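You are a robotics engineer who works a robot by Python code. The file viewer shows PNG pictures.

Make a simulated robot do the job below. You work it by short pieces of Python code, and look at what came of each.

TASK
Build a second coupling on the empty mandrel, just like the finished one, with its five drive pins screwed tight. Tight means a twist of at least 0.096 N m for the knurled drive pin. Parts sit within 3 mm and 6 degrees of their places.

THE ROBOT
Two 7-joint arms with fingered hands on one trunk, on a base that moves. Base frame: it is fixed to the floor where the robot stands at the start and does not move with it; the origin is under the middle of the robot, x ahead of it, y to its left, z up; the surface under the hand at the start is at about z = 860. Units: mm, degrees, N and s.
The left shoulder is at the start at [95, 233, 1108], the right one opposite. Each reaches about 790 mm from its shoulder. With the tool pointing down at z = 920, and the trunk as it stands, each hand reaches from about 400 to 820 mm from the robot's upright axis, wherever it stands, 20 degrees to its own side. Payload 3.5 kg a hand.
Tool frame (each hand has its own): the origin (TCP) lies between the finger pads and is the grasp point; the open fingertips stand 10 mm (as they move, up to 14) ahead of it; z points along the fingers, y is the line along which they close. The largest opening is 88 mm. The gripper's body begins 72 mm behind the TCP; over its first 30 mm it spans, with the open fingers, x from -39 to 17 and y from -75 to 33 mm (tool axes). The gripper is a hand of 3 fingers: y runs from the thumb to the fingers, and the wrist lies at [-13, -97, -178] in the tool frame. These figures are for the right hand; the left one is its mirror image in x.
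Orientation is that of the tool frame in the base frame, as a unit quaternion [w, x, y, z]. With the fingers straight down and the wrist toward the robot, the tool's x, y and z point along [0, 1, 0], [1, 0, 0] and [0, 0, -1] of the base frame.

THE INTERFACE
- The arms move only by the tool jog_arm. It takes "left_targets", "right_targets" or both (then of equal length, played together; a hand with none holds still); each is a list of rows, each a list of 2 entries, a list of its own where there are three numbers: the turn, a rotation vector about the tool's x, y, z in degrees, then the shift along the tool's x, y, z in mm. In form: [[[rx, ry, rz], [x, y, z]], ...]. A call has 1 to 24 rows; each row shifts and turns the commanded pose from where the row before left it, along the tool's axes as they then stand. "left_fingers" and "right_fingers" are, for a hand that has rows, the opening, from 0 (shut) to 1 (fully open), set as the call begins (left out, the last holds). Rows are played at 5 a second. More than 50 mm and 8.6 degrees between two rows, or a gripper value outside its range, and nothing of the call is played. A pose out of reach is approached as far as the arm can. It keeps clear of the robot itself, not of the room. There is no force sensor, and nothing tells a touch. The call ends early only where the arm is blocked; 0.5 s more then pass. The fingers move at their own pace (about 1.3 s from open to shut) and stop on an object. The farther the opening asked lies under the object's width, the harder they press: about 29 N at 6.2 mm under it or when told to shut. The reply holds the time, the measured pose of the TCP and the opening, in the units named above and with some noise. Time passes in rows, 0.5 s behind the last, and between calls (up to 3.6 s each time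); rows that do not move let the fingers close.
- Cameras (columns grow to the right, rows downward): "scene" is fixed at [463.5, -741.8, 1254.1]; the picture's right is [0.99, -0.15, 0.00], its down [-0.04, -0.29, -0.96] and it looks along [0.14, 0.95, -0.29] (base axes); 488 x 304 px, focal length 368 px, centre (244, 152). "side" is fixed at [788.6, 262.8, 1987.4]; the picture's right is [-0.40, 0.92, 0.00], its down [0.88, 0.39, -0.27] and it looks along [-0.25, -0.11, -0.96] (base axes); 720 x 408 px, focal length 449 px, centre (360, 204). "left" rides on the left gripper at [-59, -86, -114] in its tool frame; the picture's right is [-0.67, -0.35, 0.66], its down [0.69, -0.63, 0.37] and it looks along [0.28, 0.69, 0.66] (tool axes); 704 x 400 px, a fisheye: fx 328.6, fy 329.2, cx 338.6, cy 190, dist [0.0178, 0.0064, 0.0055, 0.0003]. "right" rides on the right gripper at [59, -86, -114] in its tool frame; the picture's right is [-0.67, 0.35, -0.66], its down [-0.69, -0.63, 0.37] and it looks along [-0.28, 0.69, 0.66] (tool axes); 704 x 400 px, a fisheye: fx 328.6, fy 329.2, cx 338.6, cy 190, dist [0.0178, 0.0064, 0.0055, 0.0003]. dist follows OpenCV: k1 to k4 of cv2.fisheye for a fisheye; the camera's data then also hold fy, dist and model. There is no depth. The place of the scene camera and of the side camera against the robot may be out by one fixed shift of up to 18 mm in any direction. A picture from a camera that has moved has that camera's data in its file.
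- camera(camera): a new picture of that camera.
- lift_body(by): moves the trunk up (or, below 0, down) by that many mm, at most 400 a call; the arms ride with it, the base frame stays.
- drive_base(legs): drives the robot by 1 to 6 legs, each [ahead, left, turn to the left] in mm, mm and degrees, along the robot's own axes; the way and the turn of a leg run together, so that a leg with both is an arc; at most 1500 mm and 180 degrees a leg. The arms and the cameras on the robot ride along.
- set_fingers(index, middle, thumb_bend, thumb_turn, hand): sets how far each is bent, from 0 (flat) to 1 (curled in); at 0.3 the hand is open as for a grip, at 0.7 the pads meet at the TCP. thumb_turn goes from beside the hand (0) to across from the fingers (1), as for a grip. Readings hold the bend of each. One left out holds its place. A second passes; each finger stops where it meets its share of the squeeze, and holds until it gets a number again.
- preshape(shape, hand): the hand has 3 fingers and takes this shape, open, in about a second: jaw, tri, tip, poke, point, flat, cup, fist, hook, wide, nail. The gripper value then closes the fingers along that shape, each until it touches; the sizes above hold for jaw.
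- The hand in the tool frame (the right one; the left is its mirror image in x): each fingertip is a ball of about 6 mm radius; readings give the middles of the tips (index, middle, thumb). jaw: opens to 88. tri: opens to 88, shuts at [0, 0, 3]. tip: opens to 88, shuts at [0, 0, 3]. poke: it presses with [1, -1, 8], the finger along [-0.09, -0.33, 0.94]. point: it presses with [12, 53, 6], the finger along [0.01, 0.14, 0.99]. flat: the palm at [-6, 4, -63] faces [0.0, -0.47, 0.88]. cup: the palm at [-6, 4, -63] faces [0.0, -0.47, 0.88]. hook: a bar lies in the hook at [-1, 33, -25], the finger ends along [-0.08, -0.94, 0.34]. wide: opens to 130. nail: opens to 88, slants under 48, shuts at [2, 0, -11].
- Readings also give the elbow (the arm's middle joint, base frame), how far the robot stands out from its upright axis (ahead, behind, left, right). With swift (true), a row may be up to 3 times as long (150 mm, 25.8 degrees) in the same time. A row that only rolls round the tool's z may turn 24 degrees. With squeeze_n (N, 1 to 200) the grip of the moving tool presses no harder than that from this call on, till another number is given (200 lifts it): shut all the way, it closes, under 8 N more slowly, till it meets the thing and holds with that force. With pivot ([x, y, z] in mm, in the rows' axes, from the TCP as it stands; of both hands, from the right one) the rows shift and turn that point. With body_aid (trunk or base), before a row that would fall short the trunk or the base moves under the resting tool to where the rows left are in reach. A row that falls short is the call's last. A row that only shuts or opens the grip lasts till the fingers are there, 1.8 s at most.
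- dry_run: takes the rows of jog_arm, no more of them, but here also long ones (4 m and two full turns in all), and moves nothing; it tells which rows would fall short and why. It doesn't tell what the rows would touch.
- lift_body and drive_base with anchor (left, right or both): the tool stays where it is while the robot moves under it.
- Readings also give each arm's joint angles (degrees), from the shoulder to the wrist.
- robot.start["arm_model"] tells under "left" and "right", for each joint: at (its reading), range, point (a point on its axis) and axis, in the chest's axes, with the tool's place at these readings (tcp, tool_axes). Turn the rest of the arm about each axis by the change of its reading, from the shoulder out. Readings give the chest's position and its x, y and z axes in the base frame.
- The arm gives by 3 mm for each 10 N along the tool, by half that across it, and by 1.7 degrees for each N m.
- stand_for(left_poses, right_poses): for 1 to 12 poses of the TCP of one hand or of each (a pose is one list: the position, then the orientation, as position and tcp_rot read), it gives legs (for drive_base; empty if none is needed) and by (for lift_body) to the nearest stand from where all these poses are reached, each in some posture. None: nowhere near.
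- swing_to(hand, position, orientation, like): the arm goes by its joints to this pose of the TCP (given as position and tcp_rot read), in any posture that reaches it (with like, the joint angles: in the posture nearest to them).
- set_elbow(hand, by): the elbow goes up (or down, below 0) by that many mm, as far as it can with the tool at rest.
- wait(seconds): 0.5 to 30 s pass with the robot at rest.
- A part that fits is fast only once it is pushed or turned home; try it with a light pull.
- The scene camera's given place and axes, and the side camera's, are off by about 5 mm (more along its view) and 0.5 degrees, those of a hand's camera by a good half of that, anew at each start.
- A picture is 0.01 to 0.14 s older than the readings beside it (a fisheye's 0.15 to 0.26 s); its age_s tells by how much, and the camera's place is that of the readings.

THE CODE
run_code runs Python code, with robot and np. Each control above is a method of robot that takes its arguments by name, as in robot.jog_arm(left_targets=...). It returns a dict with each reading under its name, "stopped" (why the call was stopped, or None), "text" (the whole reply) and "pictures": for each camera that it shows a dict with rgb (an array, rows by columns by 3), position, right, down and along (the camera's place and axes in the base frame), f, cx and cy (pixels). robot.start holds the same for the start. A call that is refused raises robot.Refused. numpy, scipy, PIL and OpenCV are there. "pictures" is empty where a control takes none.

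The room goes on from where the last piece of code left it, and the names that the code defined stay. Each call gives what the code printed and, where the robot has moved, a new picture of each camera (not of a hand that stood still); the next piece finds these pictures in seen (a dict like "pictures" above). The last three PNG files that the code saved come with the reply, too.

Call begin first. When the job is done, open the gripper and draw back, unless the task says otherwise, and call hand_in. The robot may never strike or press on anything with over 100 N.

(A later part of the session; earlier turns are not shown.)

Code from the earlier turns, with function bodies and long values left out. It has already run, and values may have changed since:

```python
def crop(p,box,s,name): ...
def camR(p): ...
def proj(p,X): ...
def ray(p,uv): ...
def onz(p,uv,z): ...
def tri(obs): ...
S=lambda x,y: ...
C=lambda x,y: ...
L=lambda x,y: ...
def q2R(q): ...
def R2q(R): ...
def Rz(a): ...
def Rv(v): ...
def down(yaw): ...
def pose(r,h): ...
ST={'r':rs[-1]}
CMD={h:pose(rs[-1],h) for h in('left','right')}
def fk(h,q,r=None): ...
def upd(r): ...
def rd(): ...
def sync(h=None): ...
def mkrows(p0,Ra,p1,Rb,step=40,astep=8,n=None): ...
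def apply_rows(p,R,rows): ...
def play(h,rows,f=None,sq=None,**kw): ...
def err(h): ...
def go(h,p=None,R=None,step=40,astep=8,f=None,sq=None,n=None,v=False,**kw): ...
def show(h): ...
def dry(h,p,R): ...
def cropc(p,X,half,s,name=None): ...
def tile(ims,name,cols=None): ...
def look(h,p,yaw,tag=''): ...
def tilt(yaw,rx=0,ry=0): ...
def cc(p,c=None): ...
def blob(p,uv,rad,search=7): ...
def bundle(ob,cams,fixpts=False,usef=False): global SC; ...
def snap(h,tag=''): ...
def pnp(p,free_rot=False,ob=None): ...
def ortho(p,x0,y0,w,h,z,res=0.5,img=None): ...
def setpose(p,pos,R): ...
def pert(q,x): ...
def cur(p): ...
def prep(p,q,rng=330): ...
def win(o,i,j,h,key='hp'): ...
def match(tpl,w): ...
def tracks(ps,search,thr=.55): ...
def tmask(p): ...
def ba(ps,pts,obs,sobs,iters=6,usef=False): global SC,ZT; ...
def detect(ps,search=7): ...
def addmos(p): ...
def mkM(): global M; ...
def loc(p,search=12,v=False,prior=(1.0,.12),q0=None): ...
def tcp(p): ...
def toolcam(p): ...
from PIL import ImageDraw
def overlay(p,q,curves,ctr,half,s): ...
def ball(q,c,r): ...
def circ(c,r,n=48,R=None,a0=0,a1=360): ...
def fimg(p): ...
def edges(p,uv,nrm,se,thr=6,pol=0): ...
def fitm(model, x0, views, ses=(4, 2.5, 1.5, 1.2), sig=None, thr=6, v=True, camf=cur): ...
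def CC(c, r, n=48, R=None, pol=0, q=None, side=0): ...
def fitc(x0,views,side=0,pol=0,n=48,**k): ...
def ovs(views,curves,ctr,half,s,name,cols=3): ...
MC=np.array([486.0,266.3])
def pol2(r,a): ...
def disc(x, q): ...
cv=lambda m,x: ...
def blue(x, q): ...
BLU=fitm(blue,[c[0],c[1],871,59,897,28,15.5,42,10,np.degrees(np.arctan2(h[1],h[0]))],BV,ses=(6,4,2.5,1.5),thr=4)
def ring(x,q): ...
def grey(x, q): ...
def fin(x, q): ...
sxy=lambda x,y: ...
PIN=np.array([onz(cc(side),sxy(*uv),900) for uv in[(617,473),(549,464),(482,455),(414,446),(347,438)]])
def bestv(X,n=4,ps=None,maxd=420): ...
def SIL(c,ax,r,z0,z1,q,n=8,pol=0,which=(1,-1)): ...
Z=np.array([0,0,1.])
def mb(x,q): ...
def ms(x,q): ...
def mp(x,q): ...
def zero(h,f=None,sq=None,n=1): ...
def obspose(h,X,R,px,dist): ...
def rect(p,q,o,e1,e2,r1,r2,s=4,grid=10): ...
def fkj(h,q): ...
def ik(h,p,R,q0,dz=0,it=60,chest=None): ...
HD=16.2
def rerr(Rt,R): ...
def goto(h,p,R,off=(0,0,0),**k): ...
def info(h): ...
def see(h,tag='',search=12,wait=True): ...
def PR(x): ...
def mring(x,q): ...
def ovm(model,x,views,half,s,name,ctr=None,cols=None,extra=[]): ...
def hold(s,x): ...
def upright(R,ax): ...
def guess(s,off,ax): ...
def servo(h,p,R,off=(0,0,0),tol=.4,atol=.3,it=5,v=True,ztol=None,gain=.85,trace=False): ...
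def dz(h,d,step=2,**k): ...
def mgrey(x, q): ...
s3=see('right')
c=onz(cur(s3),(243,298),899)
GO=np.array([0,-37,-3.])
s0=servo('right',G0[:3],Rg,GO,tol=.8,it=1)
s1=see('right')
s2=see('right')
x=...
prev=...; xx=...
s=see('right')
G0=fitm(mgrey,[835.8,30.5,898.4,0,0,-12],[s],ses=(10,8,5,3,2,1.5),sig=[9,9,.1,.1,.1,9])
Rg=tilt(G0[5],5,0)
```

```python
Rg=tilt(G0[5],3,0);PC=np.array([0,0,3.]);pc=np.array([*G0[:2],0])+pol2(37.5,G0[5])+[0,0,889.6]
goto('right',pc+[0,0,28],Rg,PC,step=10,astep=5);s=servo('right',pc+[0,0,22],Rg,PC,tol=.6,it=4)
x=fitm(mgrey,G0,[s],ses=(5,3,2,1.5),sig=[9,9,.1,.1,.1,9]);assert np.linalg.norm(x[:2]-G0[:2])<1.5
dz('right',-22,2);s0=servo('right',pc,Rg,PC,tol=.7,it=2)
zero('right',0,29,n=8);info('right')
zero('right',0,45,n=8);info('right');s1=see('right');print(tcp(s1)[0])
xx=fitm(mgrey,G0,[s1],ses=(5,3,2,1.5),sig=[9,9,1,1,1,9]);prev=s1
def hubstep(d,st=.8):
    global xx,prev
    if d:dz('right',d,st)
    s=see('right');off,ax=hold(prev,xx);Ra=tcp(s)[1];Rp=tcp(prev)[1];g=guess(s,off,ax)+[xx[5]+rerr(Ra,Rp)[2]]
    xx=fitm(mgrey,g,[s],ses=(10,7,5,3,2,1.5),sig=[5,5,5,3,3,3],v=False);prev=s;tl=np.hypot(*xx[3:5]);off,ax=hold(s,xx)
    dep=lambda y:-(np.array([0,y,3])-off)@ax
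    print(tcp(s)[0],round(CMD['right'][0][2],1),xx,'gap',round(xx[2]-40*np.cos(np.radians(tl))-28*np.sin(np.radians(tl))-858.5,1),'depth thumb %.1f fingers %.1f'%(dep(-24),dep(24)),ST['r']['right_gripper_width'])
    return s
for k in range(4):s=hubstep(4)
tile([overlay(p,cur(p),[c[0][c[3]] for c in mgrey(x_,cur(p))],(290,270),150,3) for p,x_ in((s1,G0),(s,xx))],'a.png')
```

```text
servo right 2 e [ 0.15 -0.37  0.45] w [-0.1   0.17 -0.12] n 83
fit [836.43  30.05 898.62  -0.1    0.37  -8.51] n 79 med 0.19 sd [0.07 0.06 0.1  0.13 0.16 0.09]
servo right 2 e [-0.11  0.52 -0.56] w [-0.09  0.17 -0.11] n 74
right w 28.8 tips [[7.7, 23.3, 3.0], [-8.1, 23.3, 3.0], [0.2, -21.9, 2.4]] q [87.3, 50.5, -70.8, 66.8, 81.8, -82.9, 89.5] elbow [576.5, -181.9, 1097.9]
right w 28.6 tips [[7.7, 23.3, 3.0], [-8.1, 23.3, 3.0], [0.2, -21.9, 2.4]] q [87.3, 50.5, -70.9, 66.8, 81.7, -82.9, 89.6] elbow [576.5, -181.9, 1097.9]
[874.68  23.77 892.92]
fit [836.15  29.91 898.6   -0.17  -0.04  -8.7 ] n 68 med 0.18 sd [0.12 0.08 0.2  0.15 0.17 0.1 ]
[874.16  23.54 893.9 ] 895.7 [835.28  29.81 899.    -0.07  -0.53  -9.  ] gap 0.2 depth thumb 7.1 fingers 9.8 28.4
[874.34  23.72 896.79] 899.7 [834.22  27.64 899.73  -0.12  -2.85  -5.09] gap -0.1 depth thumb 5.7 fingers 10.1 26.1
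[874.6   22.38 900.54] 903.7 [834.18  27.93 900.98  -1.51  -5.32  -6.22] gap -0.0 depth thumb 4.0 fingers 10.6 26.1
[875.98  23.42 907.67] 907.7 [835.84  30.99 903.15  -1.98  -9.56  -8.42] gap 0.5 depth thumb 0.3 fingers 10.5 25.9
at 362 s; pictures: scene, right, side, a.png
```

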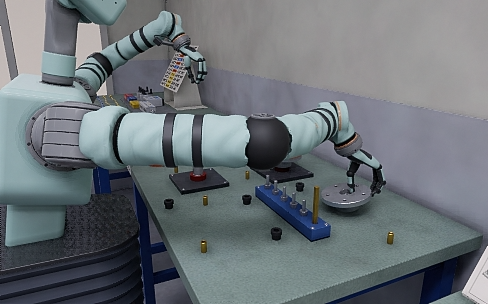

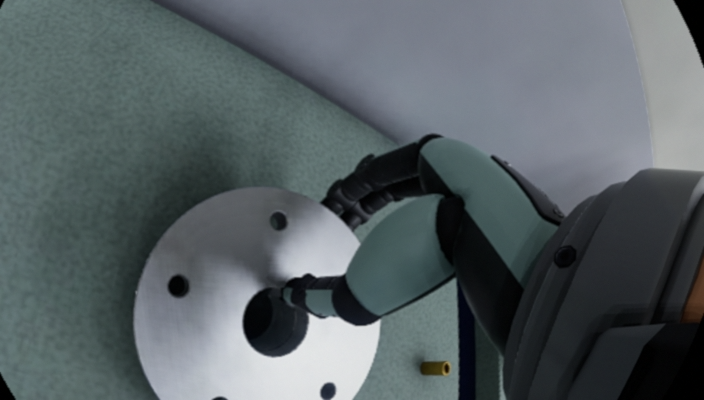

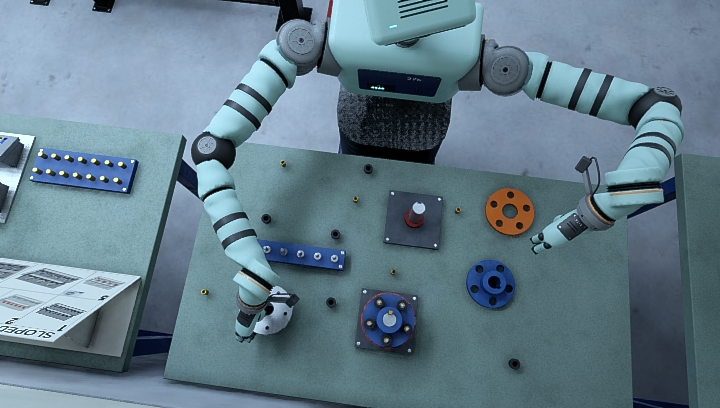

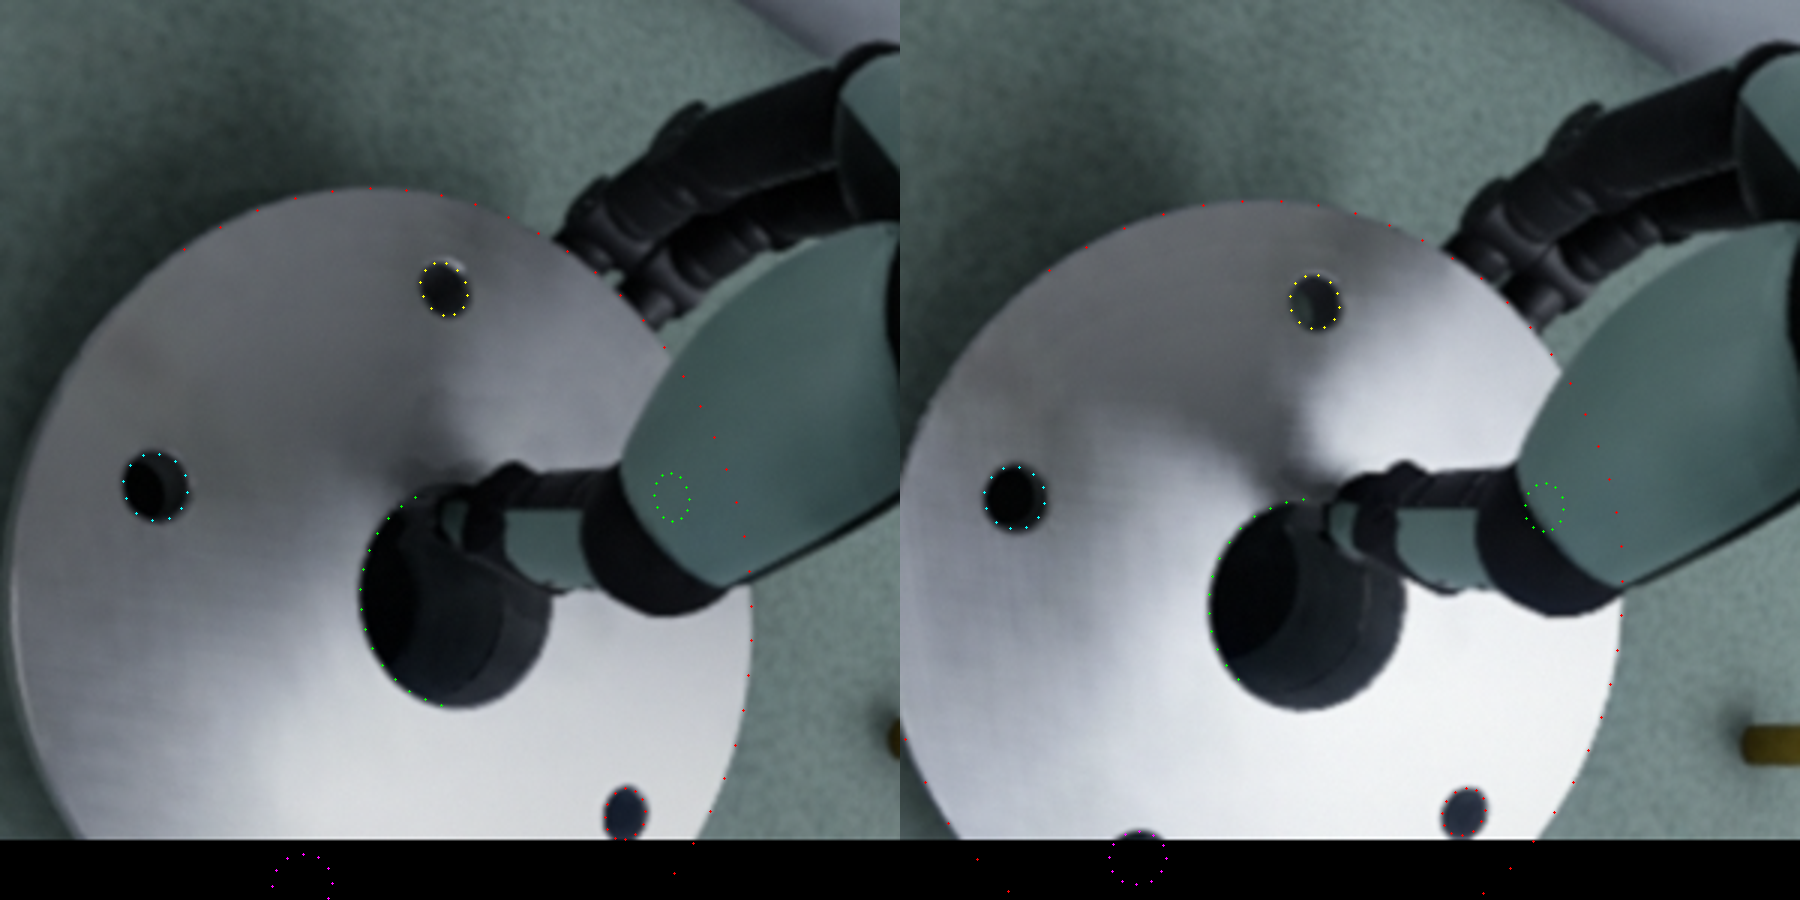

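```python
dz('right',-9,.7);s=see('right');print(tcp(s)[0])
zero('right',.6,29,n=4);dz('right',35,3);s=see('right')
G0=fitm(mgrey,[836,30,898.5,0,0,-8.5],[s],ses=(10,8,5,3,2,1.5),sig=[9,9,.1,.1,.1,9])
go('right',[760,-60,1060],down(HD),step=20)
r=upd(robot.preshape(shape='flat',hand='left'));info('left');print(r['left_bend'])
for b in(100,110,120,130,140):
    Rl=down(HD+b-180);pl=np.array([*G0[:2],860])+pol2(59+81,HD+b);Rr_=tilt(HD+b-180,0,0);pr=np.array([*G0[:2],893])+pol2(37,HD+b-180)
    print(b,[ (int(m),np.round(el)) for q,m,el in[ik('left',pl+[0,0,z],Rl,ST['r']['left_joint angles']) for z in(0,130)]],[(int(m),np.round(el)) for q,m,el in[ik('right',pr+[0,0,z],Rr_,ST['r']['right_joint angles']) for z in(0,130)]])
```

```text
[874.67  23.91 901.91]
fit [836.07  30.46 898.49  -0.14   0.03  -7.94] n 94 med 0.18 sd [0.06 0.05 0.11 0.14 0.1  0.11]
left w 0.2 tips [[-10.3, 76.3, -15.3], [9.1, 83.1, -10.8], [-39.5, 45.2, -38.4]] q [73.7, 94.3, -28.8, 103.4, 143.5, -95.7, 20.4] elbow [165.0, 617.7, 1175.5]
[0.04, 0.05, 0.33, 0.2]
100 [(-1, array([ 445.,  318., 1048.])), (-1, array([ 451.,  304., 1121.]))] [(22, array([ 583., -105., 1120.])), (25, array([ 571.,  -97., 1197.]))]
110 [(32, array([ 443.,  344., 1044.])), (35, array([ 451.,  347., 1108.]))] [(30, array([ 584., -125., 1106.])), (33, array([ 574., -118., 1189.]))]
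120 [(37, array([ 439.,  370., 1039.])), (40, array([ 448.,  370., 1106.]))] [(40, array([ 583., -141., 1097.])), (42, array([ 577., -135., 1177.]))]
130 [(38, array([ 440.,  372., 1043.])), (41, array([ 448.,  373., 1114.]))] [(51, array([ 582., -154., 1091.])), (52, array([ 578., -149., 1167.]))]
140 [(36, array([ 443.,  360., 1050.])), (40, array([ 449.,  362., 1126.]))] [(62, array([ 580., -166., 1087.])), (57, array([ 578., -161., 1158.]))]
at 374 s; pictures: scene, right, side
```

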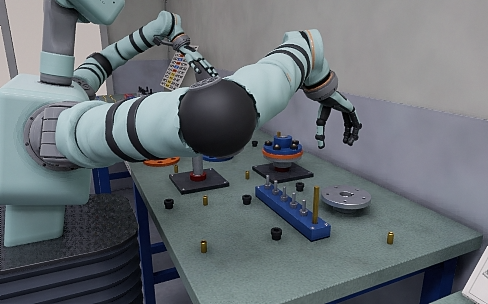

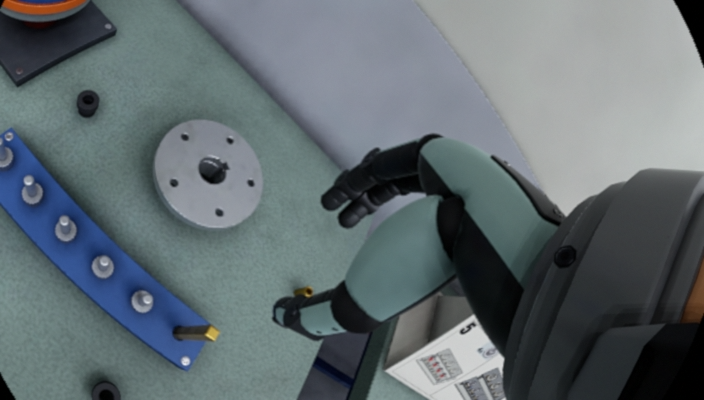

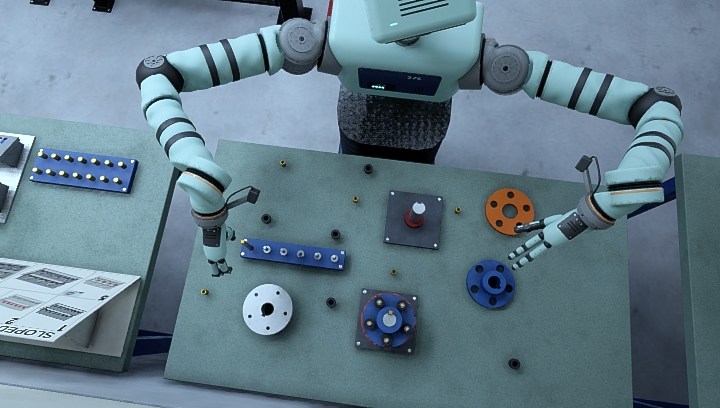

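```python
upd(robot.lift_body(by=50));r=upd(robot.drive_base(legs=[[0,-70,0]]));print(r['stopped'],r['robot x, y, heading'],r['chest position']);rd();sync()
B=125;Rl=down(HD+B-180)
for z in(0,130):
    pl=np.array([*G0[:2],860+z])+pol2(59+72,HD+B);pr=np.array([*G0[:2],893+z])+pol2(37,HD+B-180)
    print(ik('left',pl,Rl,ST['r']['left_joint angles']),ik('right',pr,Rl,ST['r']['right_joint angles']))
go('left',[620,260,1060],Rl,step=25);info('left')
R=down(HD+40);X=np.array([620,260,1060])+Rl@[0,25,-40];pp,d=obspose('right',X,R,(330,70),250);print(pp,d,dry('right',pp,R))
```

```text
None [147.0, 6.8, 16.2] [158.7, 9.8, 1156.9]
(array([ 75.67,  17.85, -61.52,  59.23,  84.74, -58.95,  12.76]), np.float64(40.845637944314106), array([ 421.32,  331.2 , 1062.02])) (array([ 84.39,  24.93, -70.75,  40.44,  75.69, -98.41, 122.16]), np.float64(38.438950223129034), array([ 570.67, -132.72, 1112.58]))
(array([ 86.05,  23.36, -56.51,  66.6 ,  94.68, -73.94,  22.71]), np.float64(46.35839035002764), array([ 433.56,  346.43, 1126.7 ])) (array([  97.12,   31.7 ,  -74.04,   46.1 ,   92.17, -111.25,  124.49]), np.float64(44.09671364829653), array([ 577.78, -144.27, 1189.35]))
left w 0.2 tips [[-9.9, 80.7, -21.6], [8.6, 86.9, -13.2], [-34.3, 48.2, -38.9]] q [76.3, 56.4, -44.9, 102.1, 110.6, -85.2, 29.2] elbow [329.9, 496.0, 1145.0]
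[ 615.97  105.41 1108.4 ] [ 0.49  0.71 -0.51] every row is in reach
right fingertips at the last pose, as now bent (base frame): [[628.0, 136.0, 1105.0], [639.0, 128.0, 1104.0], [597.0, 77.0, 1106.0]]
at 380 s; pictures: scene, right, left, side
```

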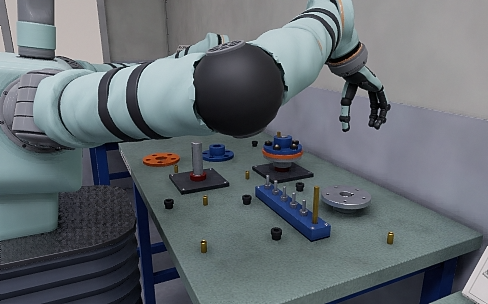

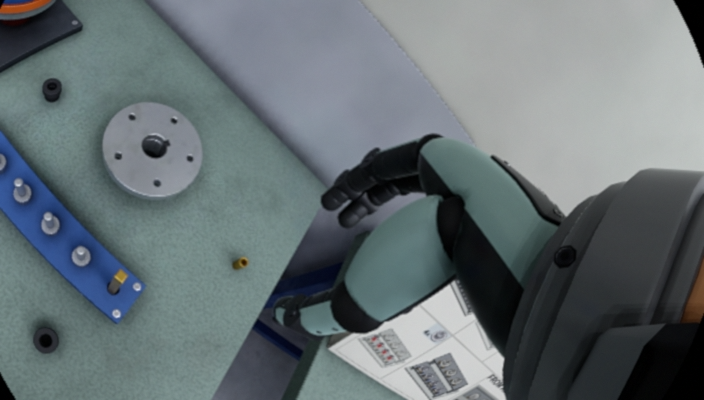

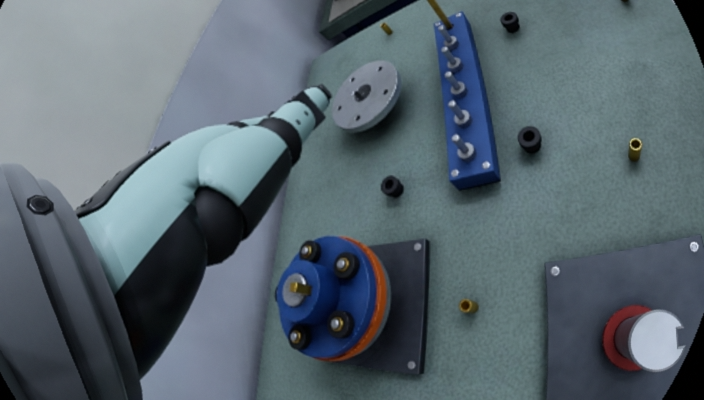

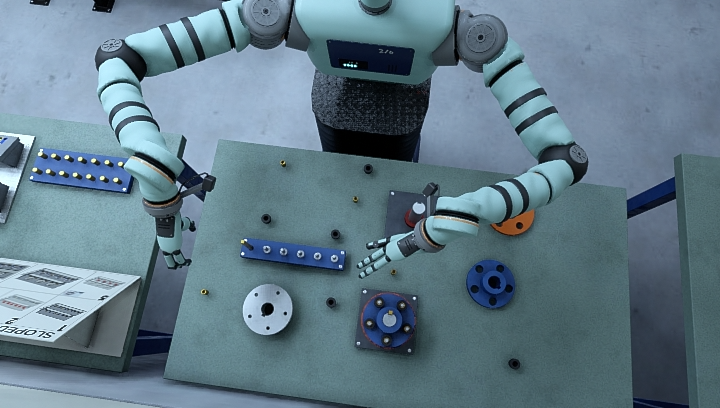

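```python
go('right',pp+[-10,-25,0],R,step=25,f=.1);pr=see('right');pl=see('left',wait=False);a,Ra=tcp(pl);info('left');print(ST['r']['left_bend'])
ims=[]
for x0 in(-9,9):
    im=rect(pr,cur(pr),a+Ra[:,0]*x0,Ra[:,1],Ra[:,2],(-100,110),(-130,10),6);d=ImageDraw.Draw(im)
    for c in pl['r']['left_fingertips']:
        u,v=(c[1]+100)*6,(c[2]+130)*6;d.ellipse((u-36,v-36,u+36,v+36),outline='lime')
    ims.append(im)
tile(ims,'a.png',1)
```

```text
left w 0.2 tips [[-9.9, 80.7, -21.6], [8.6, 86.9, -13.2], [-34.3, 48.2, -38.9]] q [76.2, 56.5, -44.8, 102.1, 110.5, -85.2, 29.1] elbow [329.9, 496.0, 1145.0]
[0.0, 0.01, 0.7, 0.0]
at 383 s; pictures: scene, right, side, a.png
```

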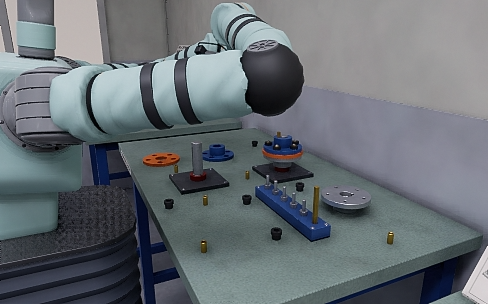

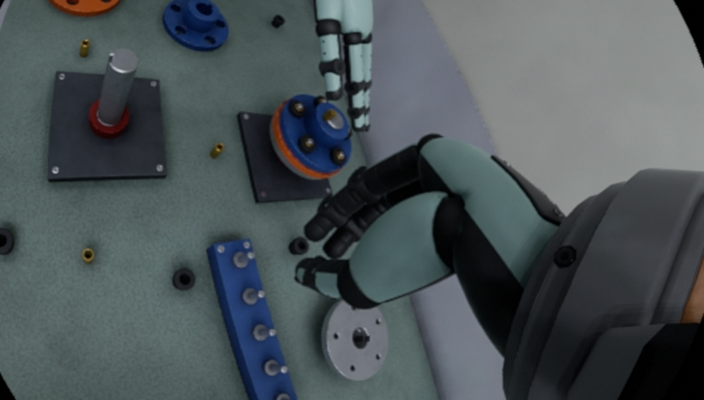

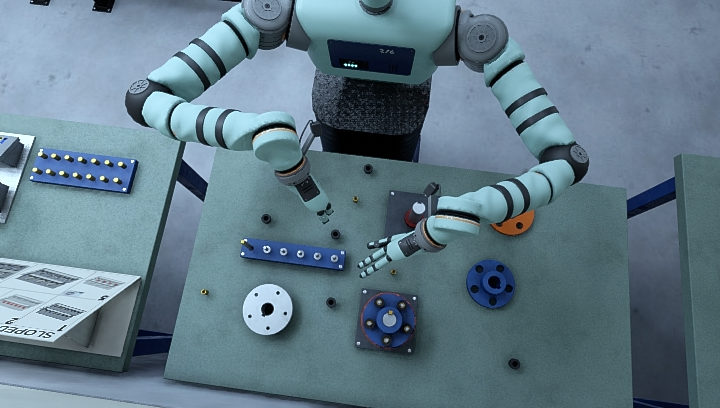

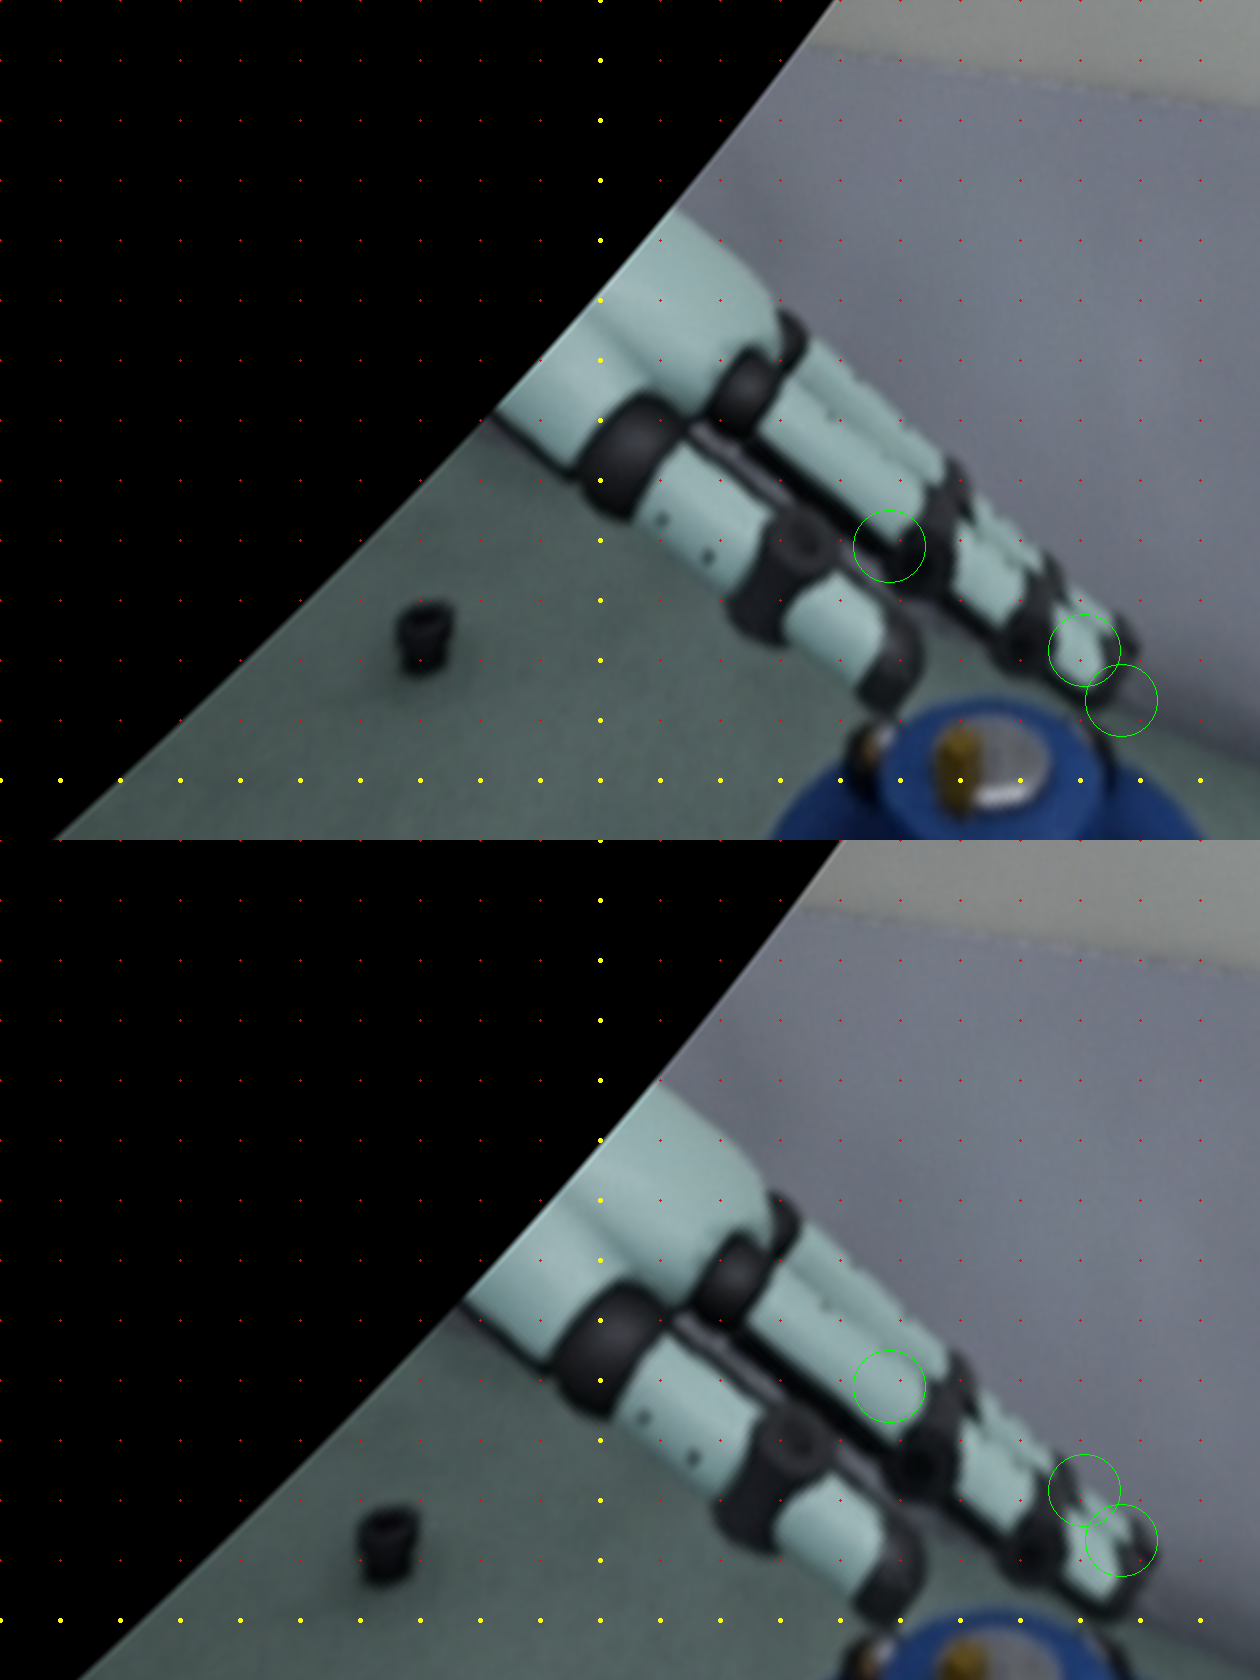

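```python
B=HD+117;Rg=tilt(B-180,0,0);Rl=tilt(B-180,-10,0);LC=np.array([-.5,76,-32.5])
go('left',[560,300,1080],Rl,step=25)
pc=np.array([*G0[:2],0])+pol2(37,B-180)+[0,0,891]
go('right',[800,20,1080],down(HD-20),step=30,f=.6,sq=29)
print(dry('right',pc+[0,0,30],Rg))
goto('right',pc+[0,0,70],Rg,PC,step=20,astep=6);goto('right',pc+[0,0,26],Rg,PC,step=8);s=servo('right',pc+[0,0,22],Rg,PC,tol=.7,it=4);info('right')
G0=fitm(mgrey,G0,[s],ses=(5,3,2,1.5),sig=[9,9,.1,.1,.1,9])
le=np.array([*G0[:2],0])+pol2(58.4,B)+[0,0,887]
print(dry('left',le+pol2(35,B)+[0,0,100]-Rl@LC,Rl));print(dry('left',le-Rl@LC,Rl))
goto('left',le+pol2(35,B)+[0,0,110],Rl,LC,step=20);info('left')
```

```text
every row is in reach
right fingertips at the last pose, as now bent (base frame): [[888.0, -15.0, 918.0], [878.0, -25.0, 918.0], [839.0, 27.0, 919.0]]
servo right 3 e [-0.18  0.5  -0.05] w [0.07 0.05 0.04] n 59
right w 52.0 tips [[6.5, 32.0, 3.2], [-6.9, 31.5, 2.9], [0.5, -32.9, 2.6]] q [90.1, 26.9, -80.8, 41.9, 89.1, -103.8, 132.9] elbow [574.4, -131.1, 1143.0]
fit [836.01  30.59 898.48  -0.28  -0.02  -7.98] n 80 med 0.23 sd [0.06 0.06 0.11 0.13 0.12 0.11]
every row is in reach
left fingertips at the last pose, as now bent (base frame): [[769.0, 88.0, 978.0], [787.0, 96.0, 971.0], [727.0, 97.0, 990.0]]
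every row is in reach
left fingertips at the last pose, as now bent (base frame): [[793.0, 62.0, 878.0], [812.0, 70.0, 871.0], [751.0, 71.0, 889.0]]
left w 0.2 tips [[-9.9, 80.7, -21.6], [8.6, 86.9, -13.2], [-34.3, 48.2, -38.9]] q [71.2, 28.4, -46.0, 75.4, 92.0, -66.7, 4.1] elbow [398.5, 389.0, 1065.5]
at 399 s; pictures: scene, right, left, side
```

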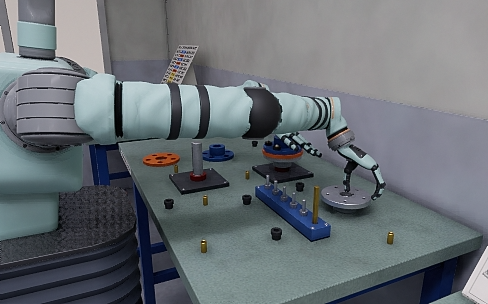

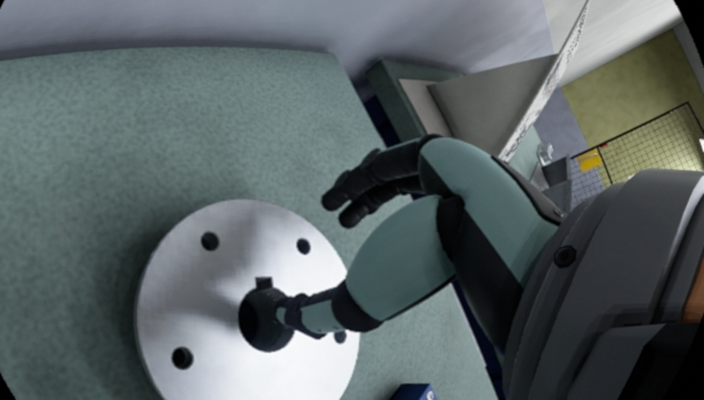

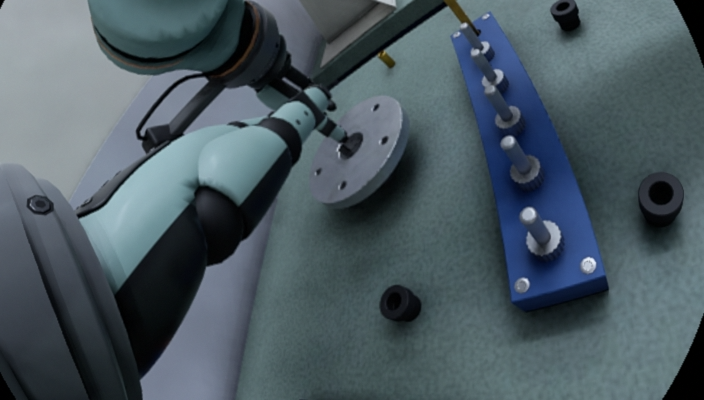

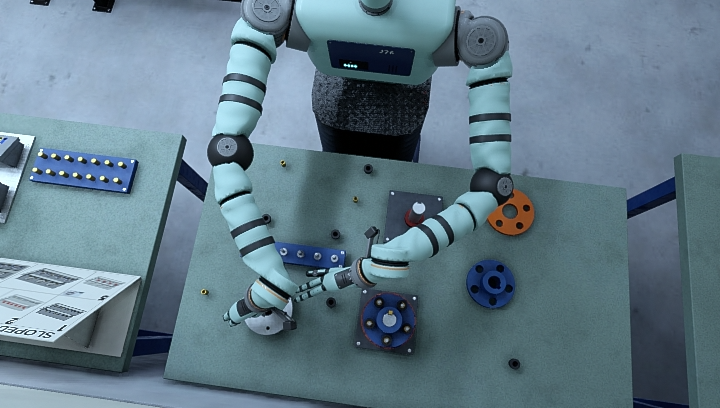

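```python
OBS={'mandrel':([*MC],15,981),'finkey':([746.8,300.7],28,993),'fin':([746.8,300.7],62,962),'key':([721.7,-76.2],6,969),'blue':(BLU[:2],28,899)}
for k in range(5):OBS['pin%d'%k]=(PIN[k][:2],9,924)
def clear(h,el=None,wr=None,v=True):
    r=ST['r'];p,R=pose(r,h);el=np.array(r[h+'_elbow']) if el is None else el
    wr=p+R@np.array([13 if h=='left' else -13,-97,-178]) if wr is None else wr
    sh=np.array(r['chest position'])+np.array(r['chest axes']).T@np.array([56,232 if h=='left' else -232,25]);out=[]
    cam=wr+R@(np.array([-59 if h=='left' else 59,-86,-114])-np.array([13 if h=='left' else -13,-97,-178]))
    for nm,pts,rad in(('upper',np.linspace(sh,el,15),58),('fore',np.linspace(el,wr,20),48),('cam',cam[None],25)):
        for k,(c,ro,zt) in OBS.items():
            d=np.hypot(np.clip(np.linalg.norm(pts[:,:2]-c,axis=1)-ro,0,None),np.clip(pts[:,2]-zt,0,None)).min()-rad;out.append((int(d),nm,k))
        out.append((int(pts[:,2].min()-rad-882),nm,'table'))
    out.sort()
    if v:print(h,'elbow',el,'clear',out[:4])
    return out[0][0]
clear('left')
r=upd(robot.set_elbow(hand='left',by=110));print(r['stopped']);info('left');clear('left')
goto('left',le+pol2(25,B)+[0,0,60],Rl,LC,step=10);clear('left')
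```

```text
left elbow [ 398.5  389.  1065.5] clear [(68, 'fore', 'mandrel'), (95, 'fore', 'finkey'), (101, 'upper', 'mandrel'), (108, 'fore', 'fin')]
None
left w 0.2 tips [[-9.9, 80.7, -21.6], [8.6, 86.9, -13.2], [-34.3, 48.2, -38.9]] q [93.9, 38.7, -86.4, 76.1, 114.9, -35.6, -4.6] elbow [411.9, 407.8, 1175.7]
left elbow [ 411.9  407.8 1175.7] clear [(96, 'fore', 'finkey'), (109, 'fore', 'fin'), (120, 'cam', 'fin'), (120, 'cam', 'pin0')]
left elbow [ 415.6  395.9 1137.9] clear [(56, 'fore', 'finkey'), (60, 'fore', 'fin'), (71, 'cam', 'pin0'), (81, 'fore', 'mandrel')]
at 402 s; pictures: scene, left, side
```

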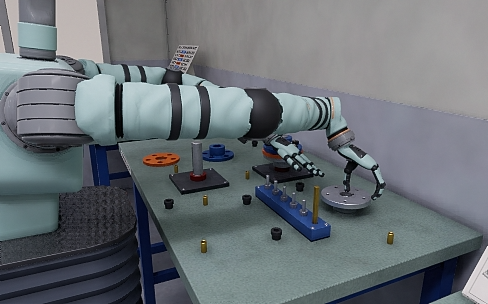

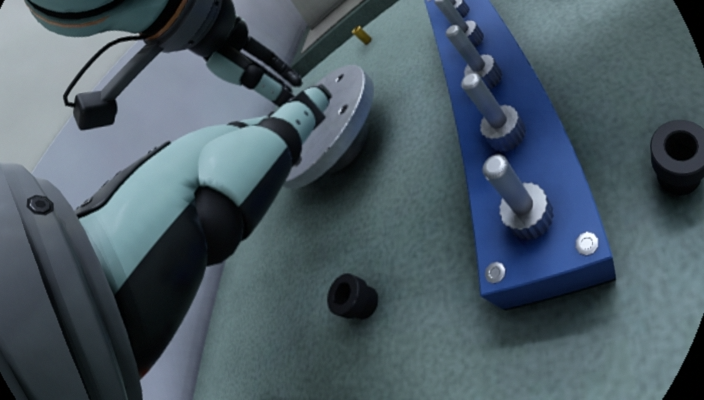

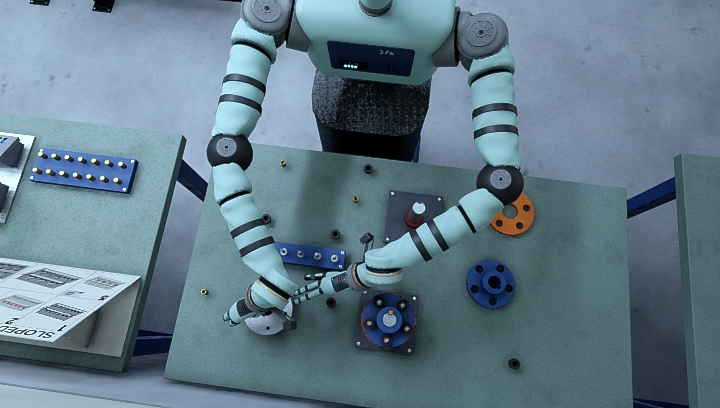

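```python
pc=np.array([*G0[:2],0])+pol2(37,B-180)+[0,0,891]
dz('right',-22,2);s0=servo('right',pc,Rg,PC,tol=.7,it=2)
zero('right',0,29,n=8);info('right');s1=see('right')
xx=fitm(mgrey,G0,[s1],ses=(5,3,2,1.5),sig=[9,9,.3,.3,.3,9]);prev=s1
le=np.array([*xx[:2],0])+pol2(58.4,B)+[0,0,887]
goto('left',le+pol2(22,B)+[0,0,25],Rl,LC,step=6);clear('left')
o=servo('left',le+pol2(22,B)+[0,0,20],Rl,LC,tol=1,it=2)
goto('left',le+pol2(22,B)+[0,0,1],Rl,LC,step=4) if 0 else dz('left',-19,3);clear('left')
o=servo('left',le+pol2(22,B)+[0,0,0],Rl,LC,tol=1,it=2)
```

```text
servo right 1 e [0.51 0.48 0.25] w [0.01 0.05 0.02] n 47
right w 32.2 tips [[6.9, 25.0, 3.2], [-7.8, 25.0, 2.8], [1.2, -24.1, 2.0]] q [88.5, 25.4, -81.1, 40.2, 87.1, -101.3, 132.3] elbow [571.5, -128.9, 1127.6]
fit [835.97  30.48 898.29  -0.62  -0.05  -8.05] n 71 med 0.21 sd [0.06 0.08 0.15 0.15 0.13 0.1 ]
left elbow [ 421.5  379.3 1122. ] clear [(32, 'fore', 'fin'), (39, 'fore', 'finkey'), (45, 'cam', 'pin0'), (59, 'cam', 'table')]
servo left 2 e [ 0.44 -0.25  0.51] w [-0.03  0.04 -0.04] n 77
left elbow [ 416.9  377.1 1100.6] clear [(13, 'fore', 'fin'), (32, 'cam', 'table'), (33, 'fore', 'finkey'), (34, 'cam', 'pin0')]
servo left 0 e [ 0.74 -0.19 -1.05] w [-0.02  0.06 -0.03] n 33
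at 417 s; pictures: scene, right, left, side
```

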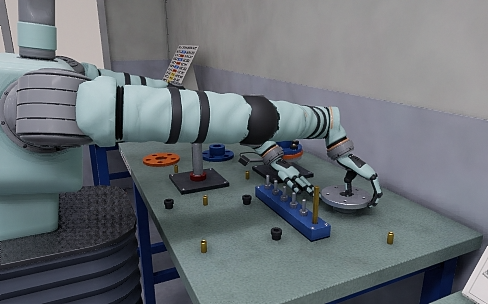

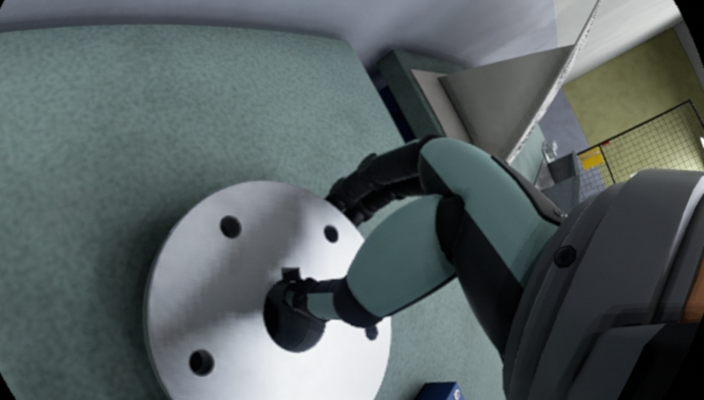

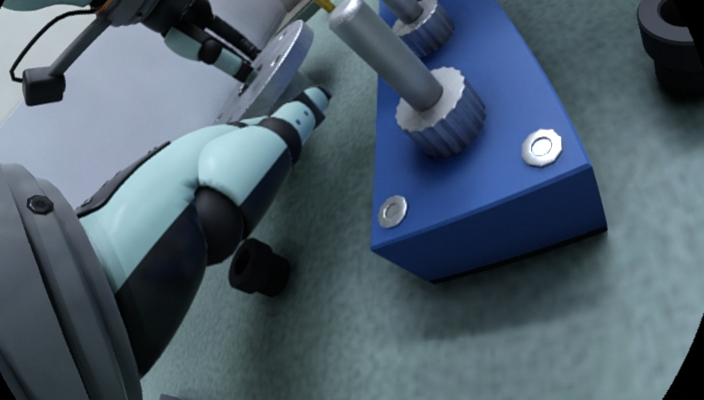

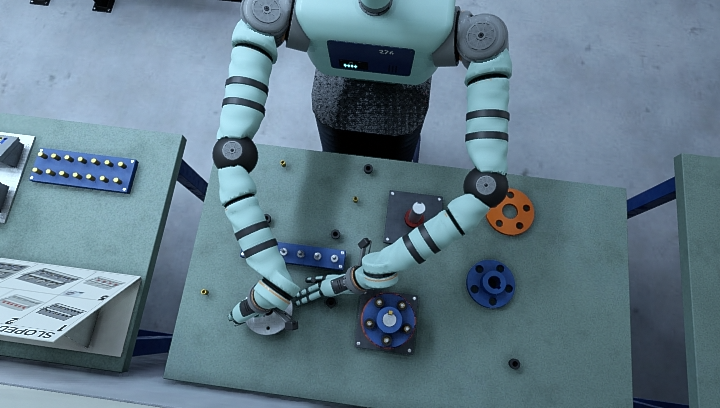

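```python
def go2(d=(0,0,0),w=None,ctr=None,step=10,astep=2,dl=(0,0,0),n=None):
    d=np.array(d,float);dl=np.array(dl,float);w=np.zeros(3) if w is None else np.array(w,float);ctr=np.zeros(3) if ctr is None else np.array(ctr,float)
    n=n or int(max(1,np.ceil(np.linalg.norm(d)/step),np.ceil(np.linalg.norm(dl)/step),np.ceil(np.linalg.norm(w)/astep)));rows={}
    ts=np.linspace(0,1,n+1)
    if n>=6: ts=np.r_[0,np.cumsum(np.minimum(1,np.minimum(np.arange(1,n+4),np.arange(n+3,0,-1))/4))];ts/=ts[-1]
    for h in('left','right'):
        p0,Ra=CMD[h];pp,Rp=p0,Ra;rows[h]=[]
        for t in ts[1:]:
            Q=Rv(w*t);p1=ctr+Q@(p0-ctr)+(d+(dl if h=='left' else 0))*t;R1=Q@Ra;rows[h]+=mkrows(pp,Rp,p1,R1,n=1);pp,Rp=p1,R1
    for i in range(0,len(ts)-1,24):
        r=upd(robot.jog_arm(left_targets=rows['left'][i:i+24],right_targets=rows['right'][i:i+24]))
        if r['stopped']:print('STOPPED',r['stopped']);sync();return r
        for h in rows:CMD[h]=apply_rows(*CMD[h],rows[h][i:i+24])
    return r
go('left',CMD['left'][0]-pol2(21,B),step=2);clear('left')
def both():
    s=hubstep(0);o=see('left',wait=False);a,Ra=tcp(o);R=PR(xx);c=np.array(xx[:3]);d=a+Ra@LC-c;ax=R[:,2]
    u=pol2(1,B+BR[0]);print('   left contact: r %.1f lat %.1f below top %.1f'%(d@u,d@np.cross(Z,u),-d@ax),' tilt toward left %.1f'%np.degrees(ax@u),'n',s['n'],o['n']);return s,o
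BR=[0]
both()
go2(dl=[0,0,3],step=1);both()
for k in range(3):go2([0,0,3.5],step=.8);s,o=both()
```

```text
left elbow [ 422.8  348.3 1088.3] clear [(10, 'fore', 'fin'), (13, 'cam', 'pin0'), (30, 'fore', 'finkey'), (31, 'cam', 'table')]
[861.12   2.69 893.6 ] 893.0 [835.93  30.47 898.24  -0.71  -0.17  -7.63] gap -0.6 depth thumb 7.8 fingers 8.3 32.1
   left contact: r 59.9 lat -0.2 below top 9.7  tilt toward left 0.6 n 47 33
[861.13   2.7  893.59] 893.0 [835.92  30.49 898.25  -0.68  -0.18  -7.61] gap -0.6 depth thumb 7.8 fingers 8.3 32.1
   left contact: r 58.4 lat -0.6 below top 6.2  tilt toward left 0.6 n 47 42
[863.73   2.71 894.87] 896.5 [838.76  28.8  899.95   2.79  -1.03  -7.22] gap 0.1 depth thumb 7.8 fingers 6.7 30.8
   left contact: r 62.4 lat -0.2 below top 10.8  tilt toward left -1.3 n 48 48
[862.91   3.47 898.06] 900.0 [837.68  29.15 902.85   4.08  -2.95  -7.19] gap 2.0 depth thumb 7.6 fingers 6.9 31.1
   left contact: r 61.8 lat -1.3 below top 10.0  tilt toward left -1.0 n 52 56
[862.99   2.61 900.8 ] 903.5 [837.94  28.37 905.92   4.95  -2.93  -7.61] gap 4.8 depth thumb 7.7 fingers 6.5 31.0
   left contact: r 62.3 lat -1.8 below top 10.2  tilt toward left -1.6 n 50 73
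at 428 s; pictures: scene, right, left, side
```

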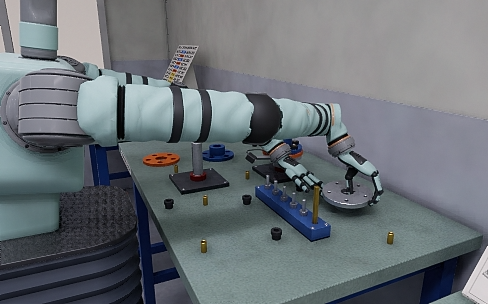

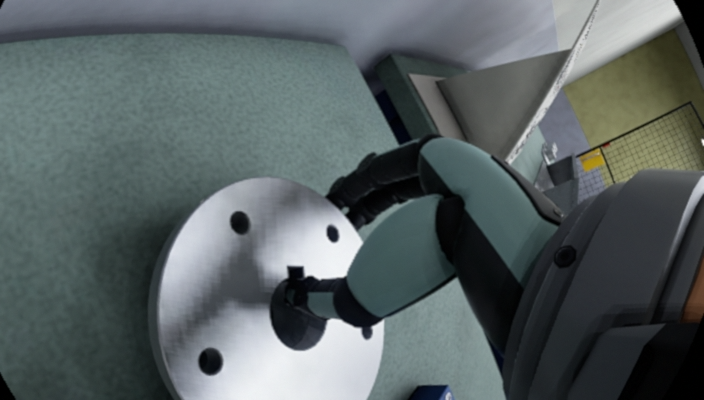

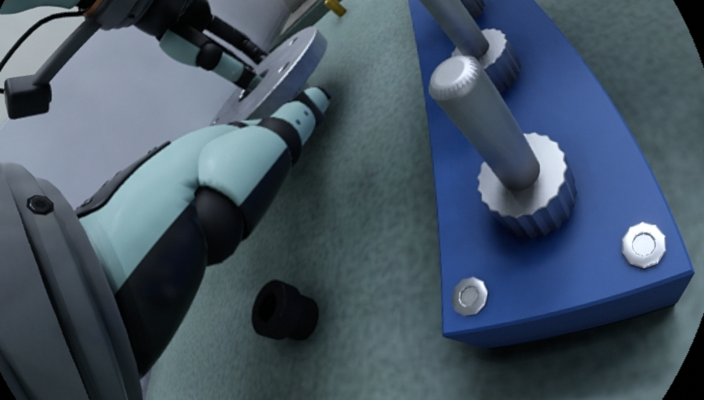

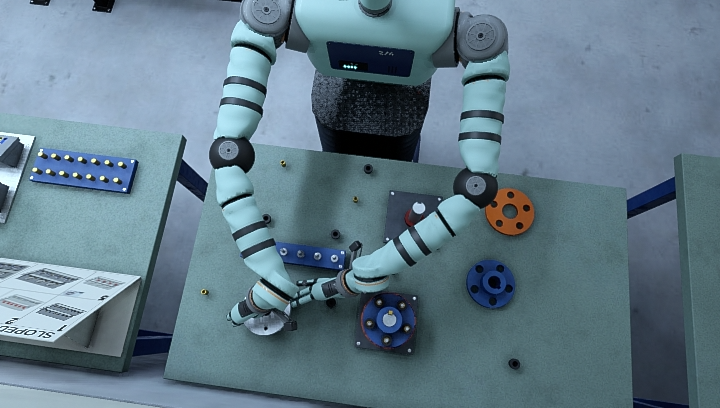

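```python
go2([0,0,6],step=1)
go2(dl=-pol2(3.5,B)+[0,0,-2.5],step=1);both()
def level(frac=1.):
    ax=PR(xx)[:,2];w=np.degrees(np.cross(ax,Z))*frac;go2(w=w,ctr=np.array(xx[:3])-12*ax,astep=.7);return both()
level();
rd();rd();rd();rd();both()
go2([0,0,6],n=2);go2([0,0,-6],n=2);s,o=both()
ovm(mgrey,xx,[s,o],150,3,'a.png')
```

```text
[864.66   1.78 906.9 ] 909.5 [839.44  28.12 911.33   4.65  -3.84  -6.77] gap 10.1 depth thumb 7.3 fingers 6.6 31.0
   left contact: r 61.2 lat -1.1 below top 10.9  tilt toward left -0.8 n 54 81
[866.21   4.14 906.47] 910.0 [840.5   30.2  911.86   2.72  -0.45  -5.27] gap 12.1 depth thumb 8.2 fingers 6.4 31.2
   left contact: r 59.7 lat 1.1 below top 13.6  tilt toward left -1.7 n 53 78
[866.18   4.93 906.38] 910.0 [840.07  30.46 910.98   1.36   0.15  -5.39] gap 11.8 depth thumb 7.6 fingers 6.3 31.2
   left contact: r 59.0 lat 0.6 below top 12.1  tilt toward left -1.1 n 53 76
[866.6    3.79 907.83] 910.0 [841.29  30.21 912.15   0.74   0.06  -7.24] gap 13.3 depth thumb 7.4 fingers 6.5 30.7
   left contact: r 60.0 lat 0.4 below top 12.4  tilt toward left -0.6 n 53 75
at 439 s; pictures: scene, right, left, side, a.png
```

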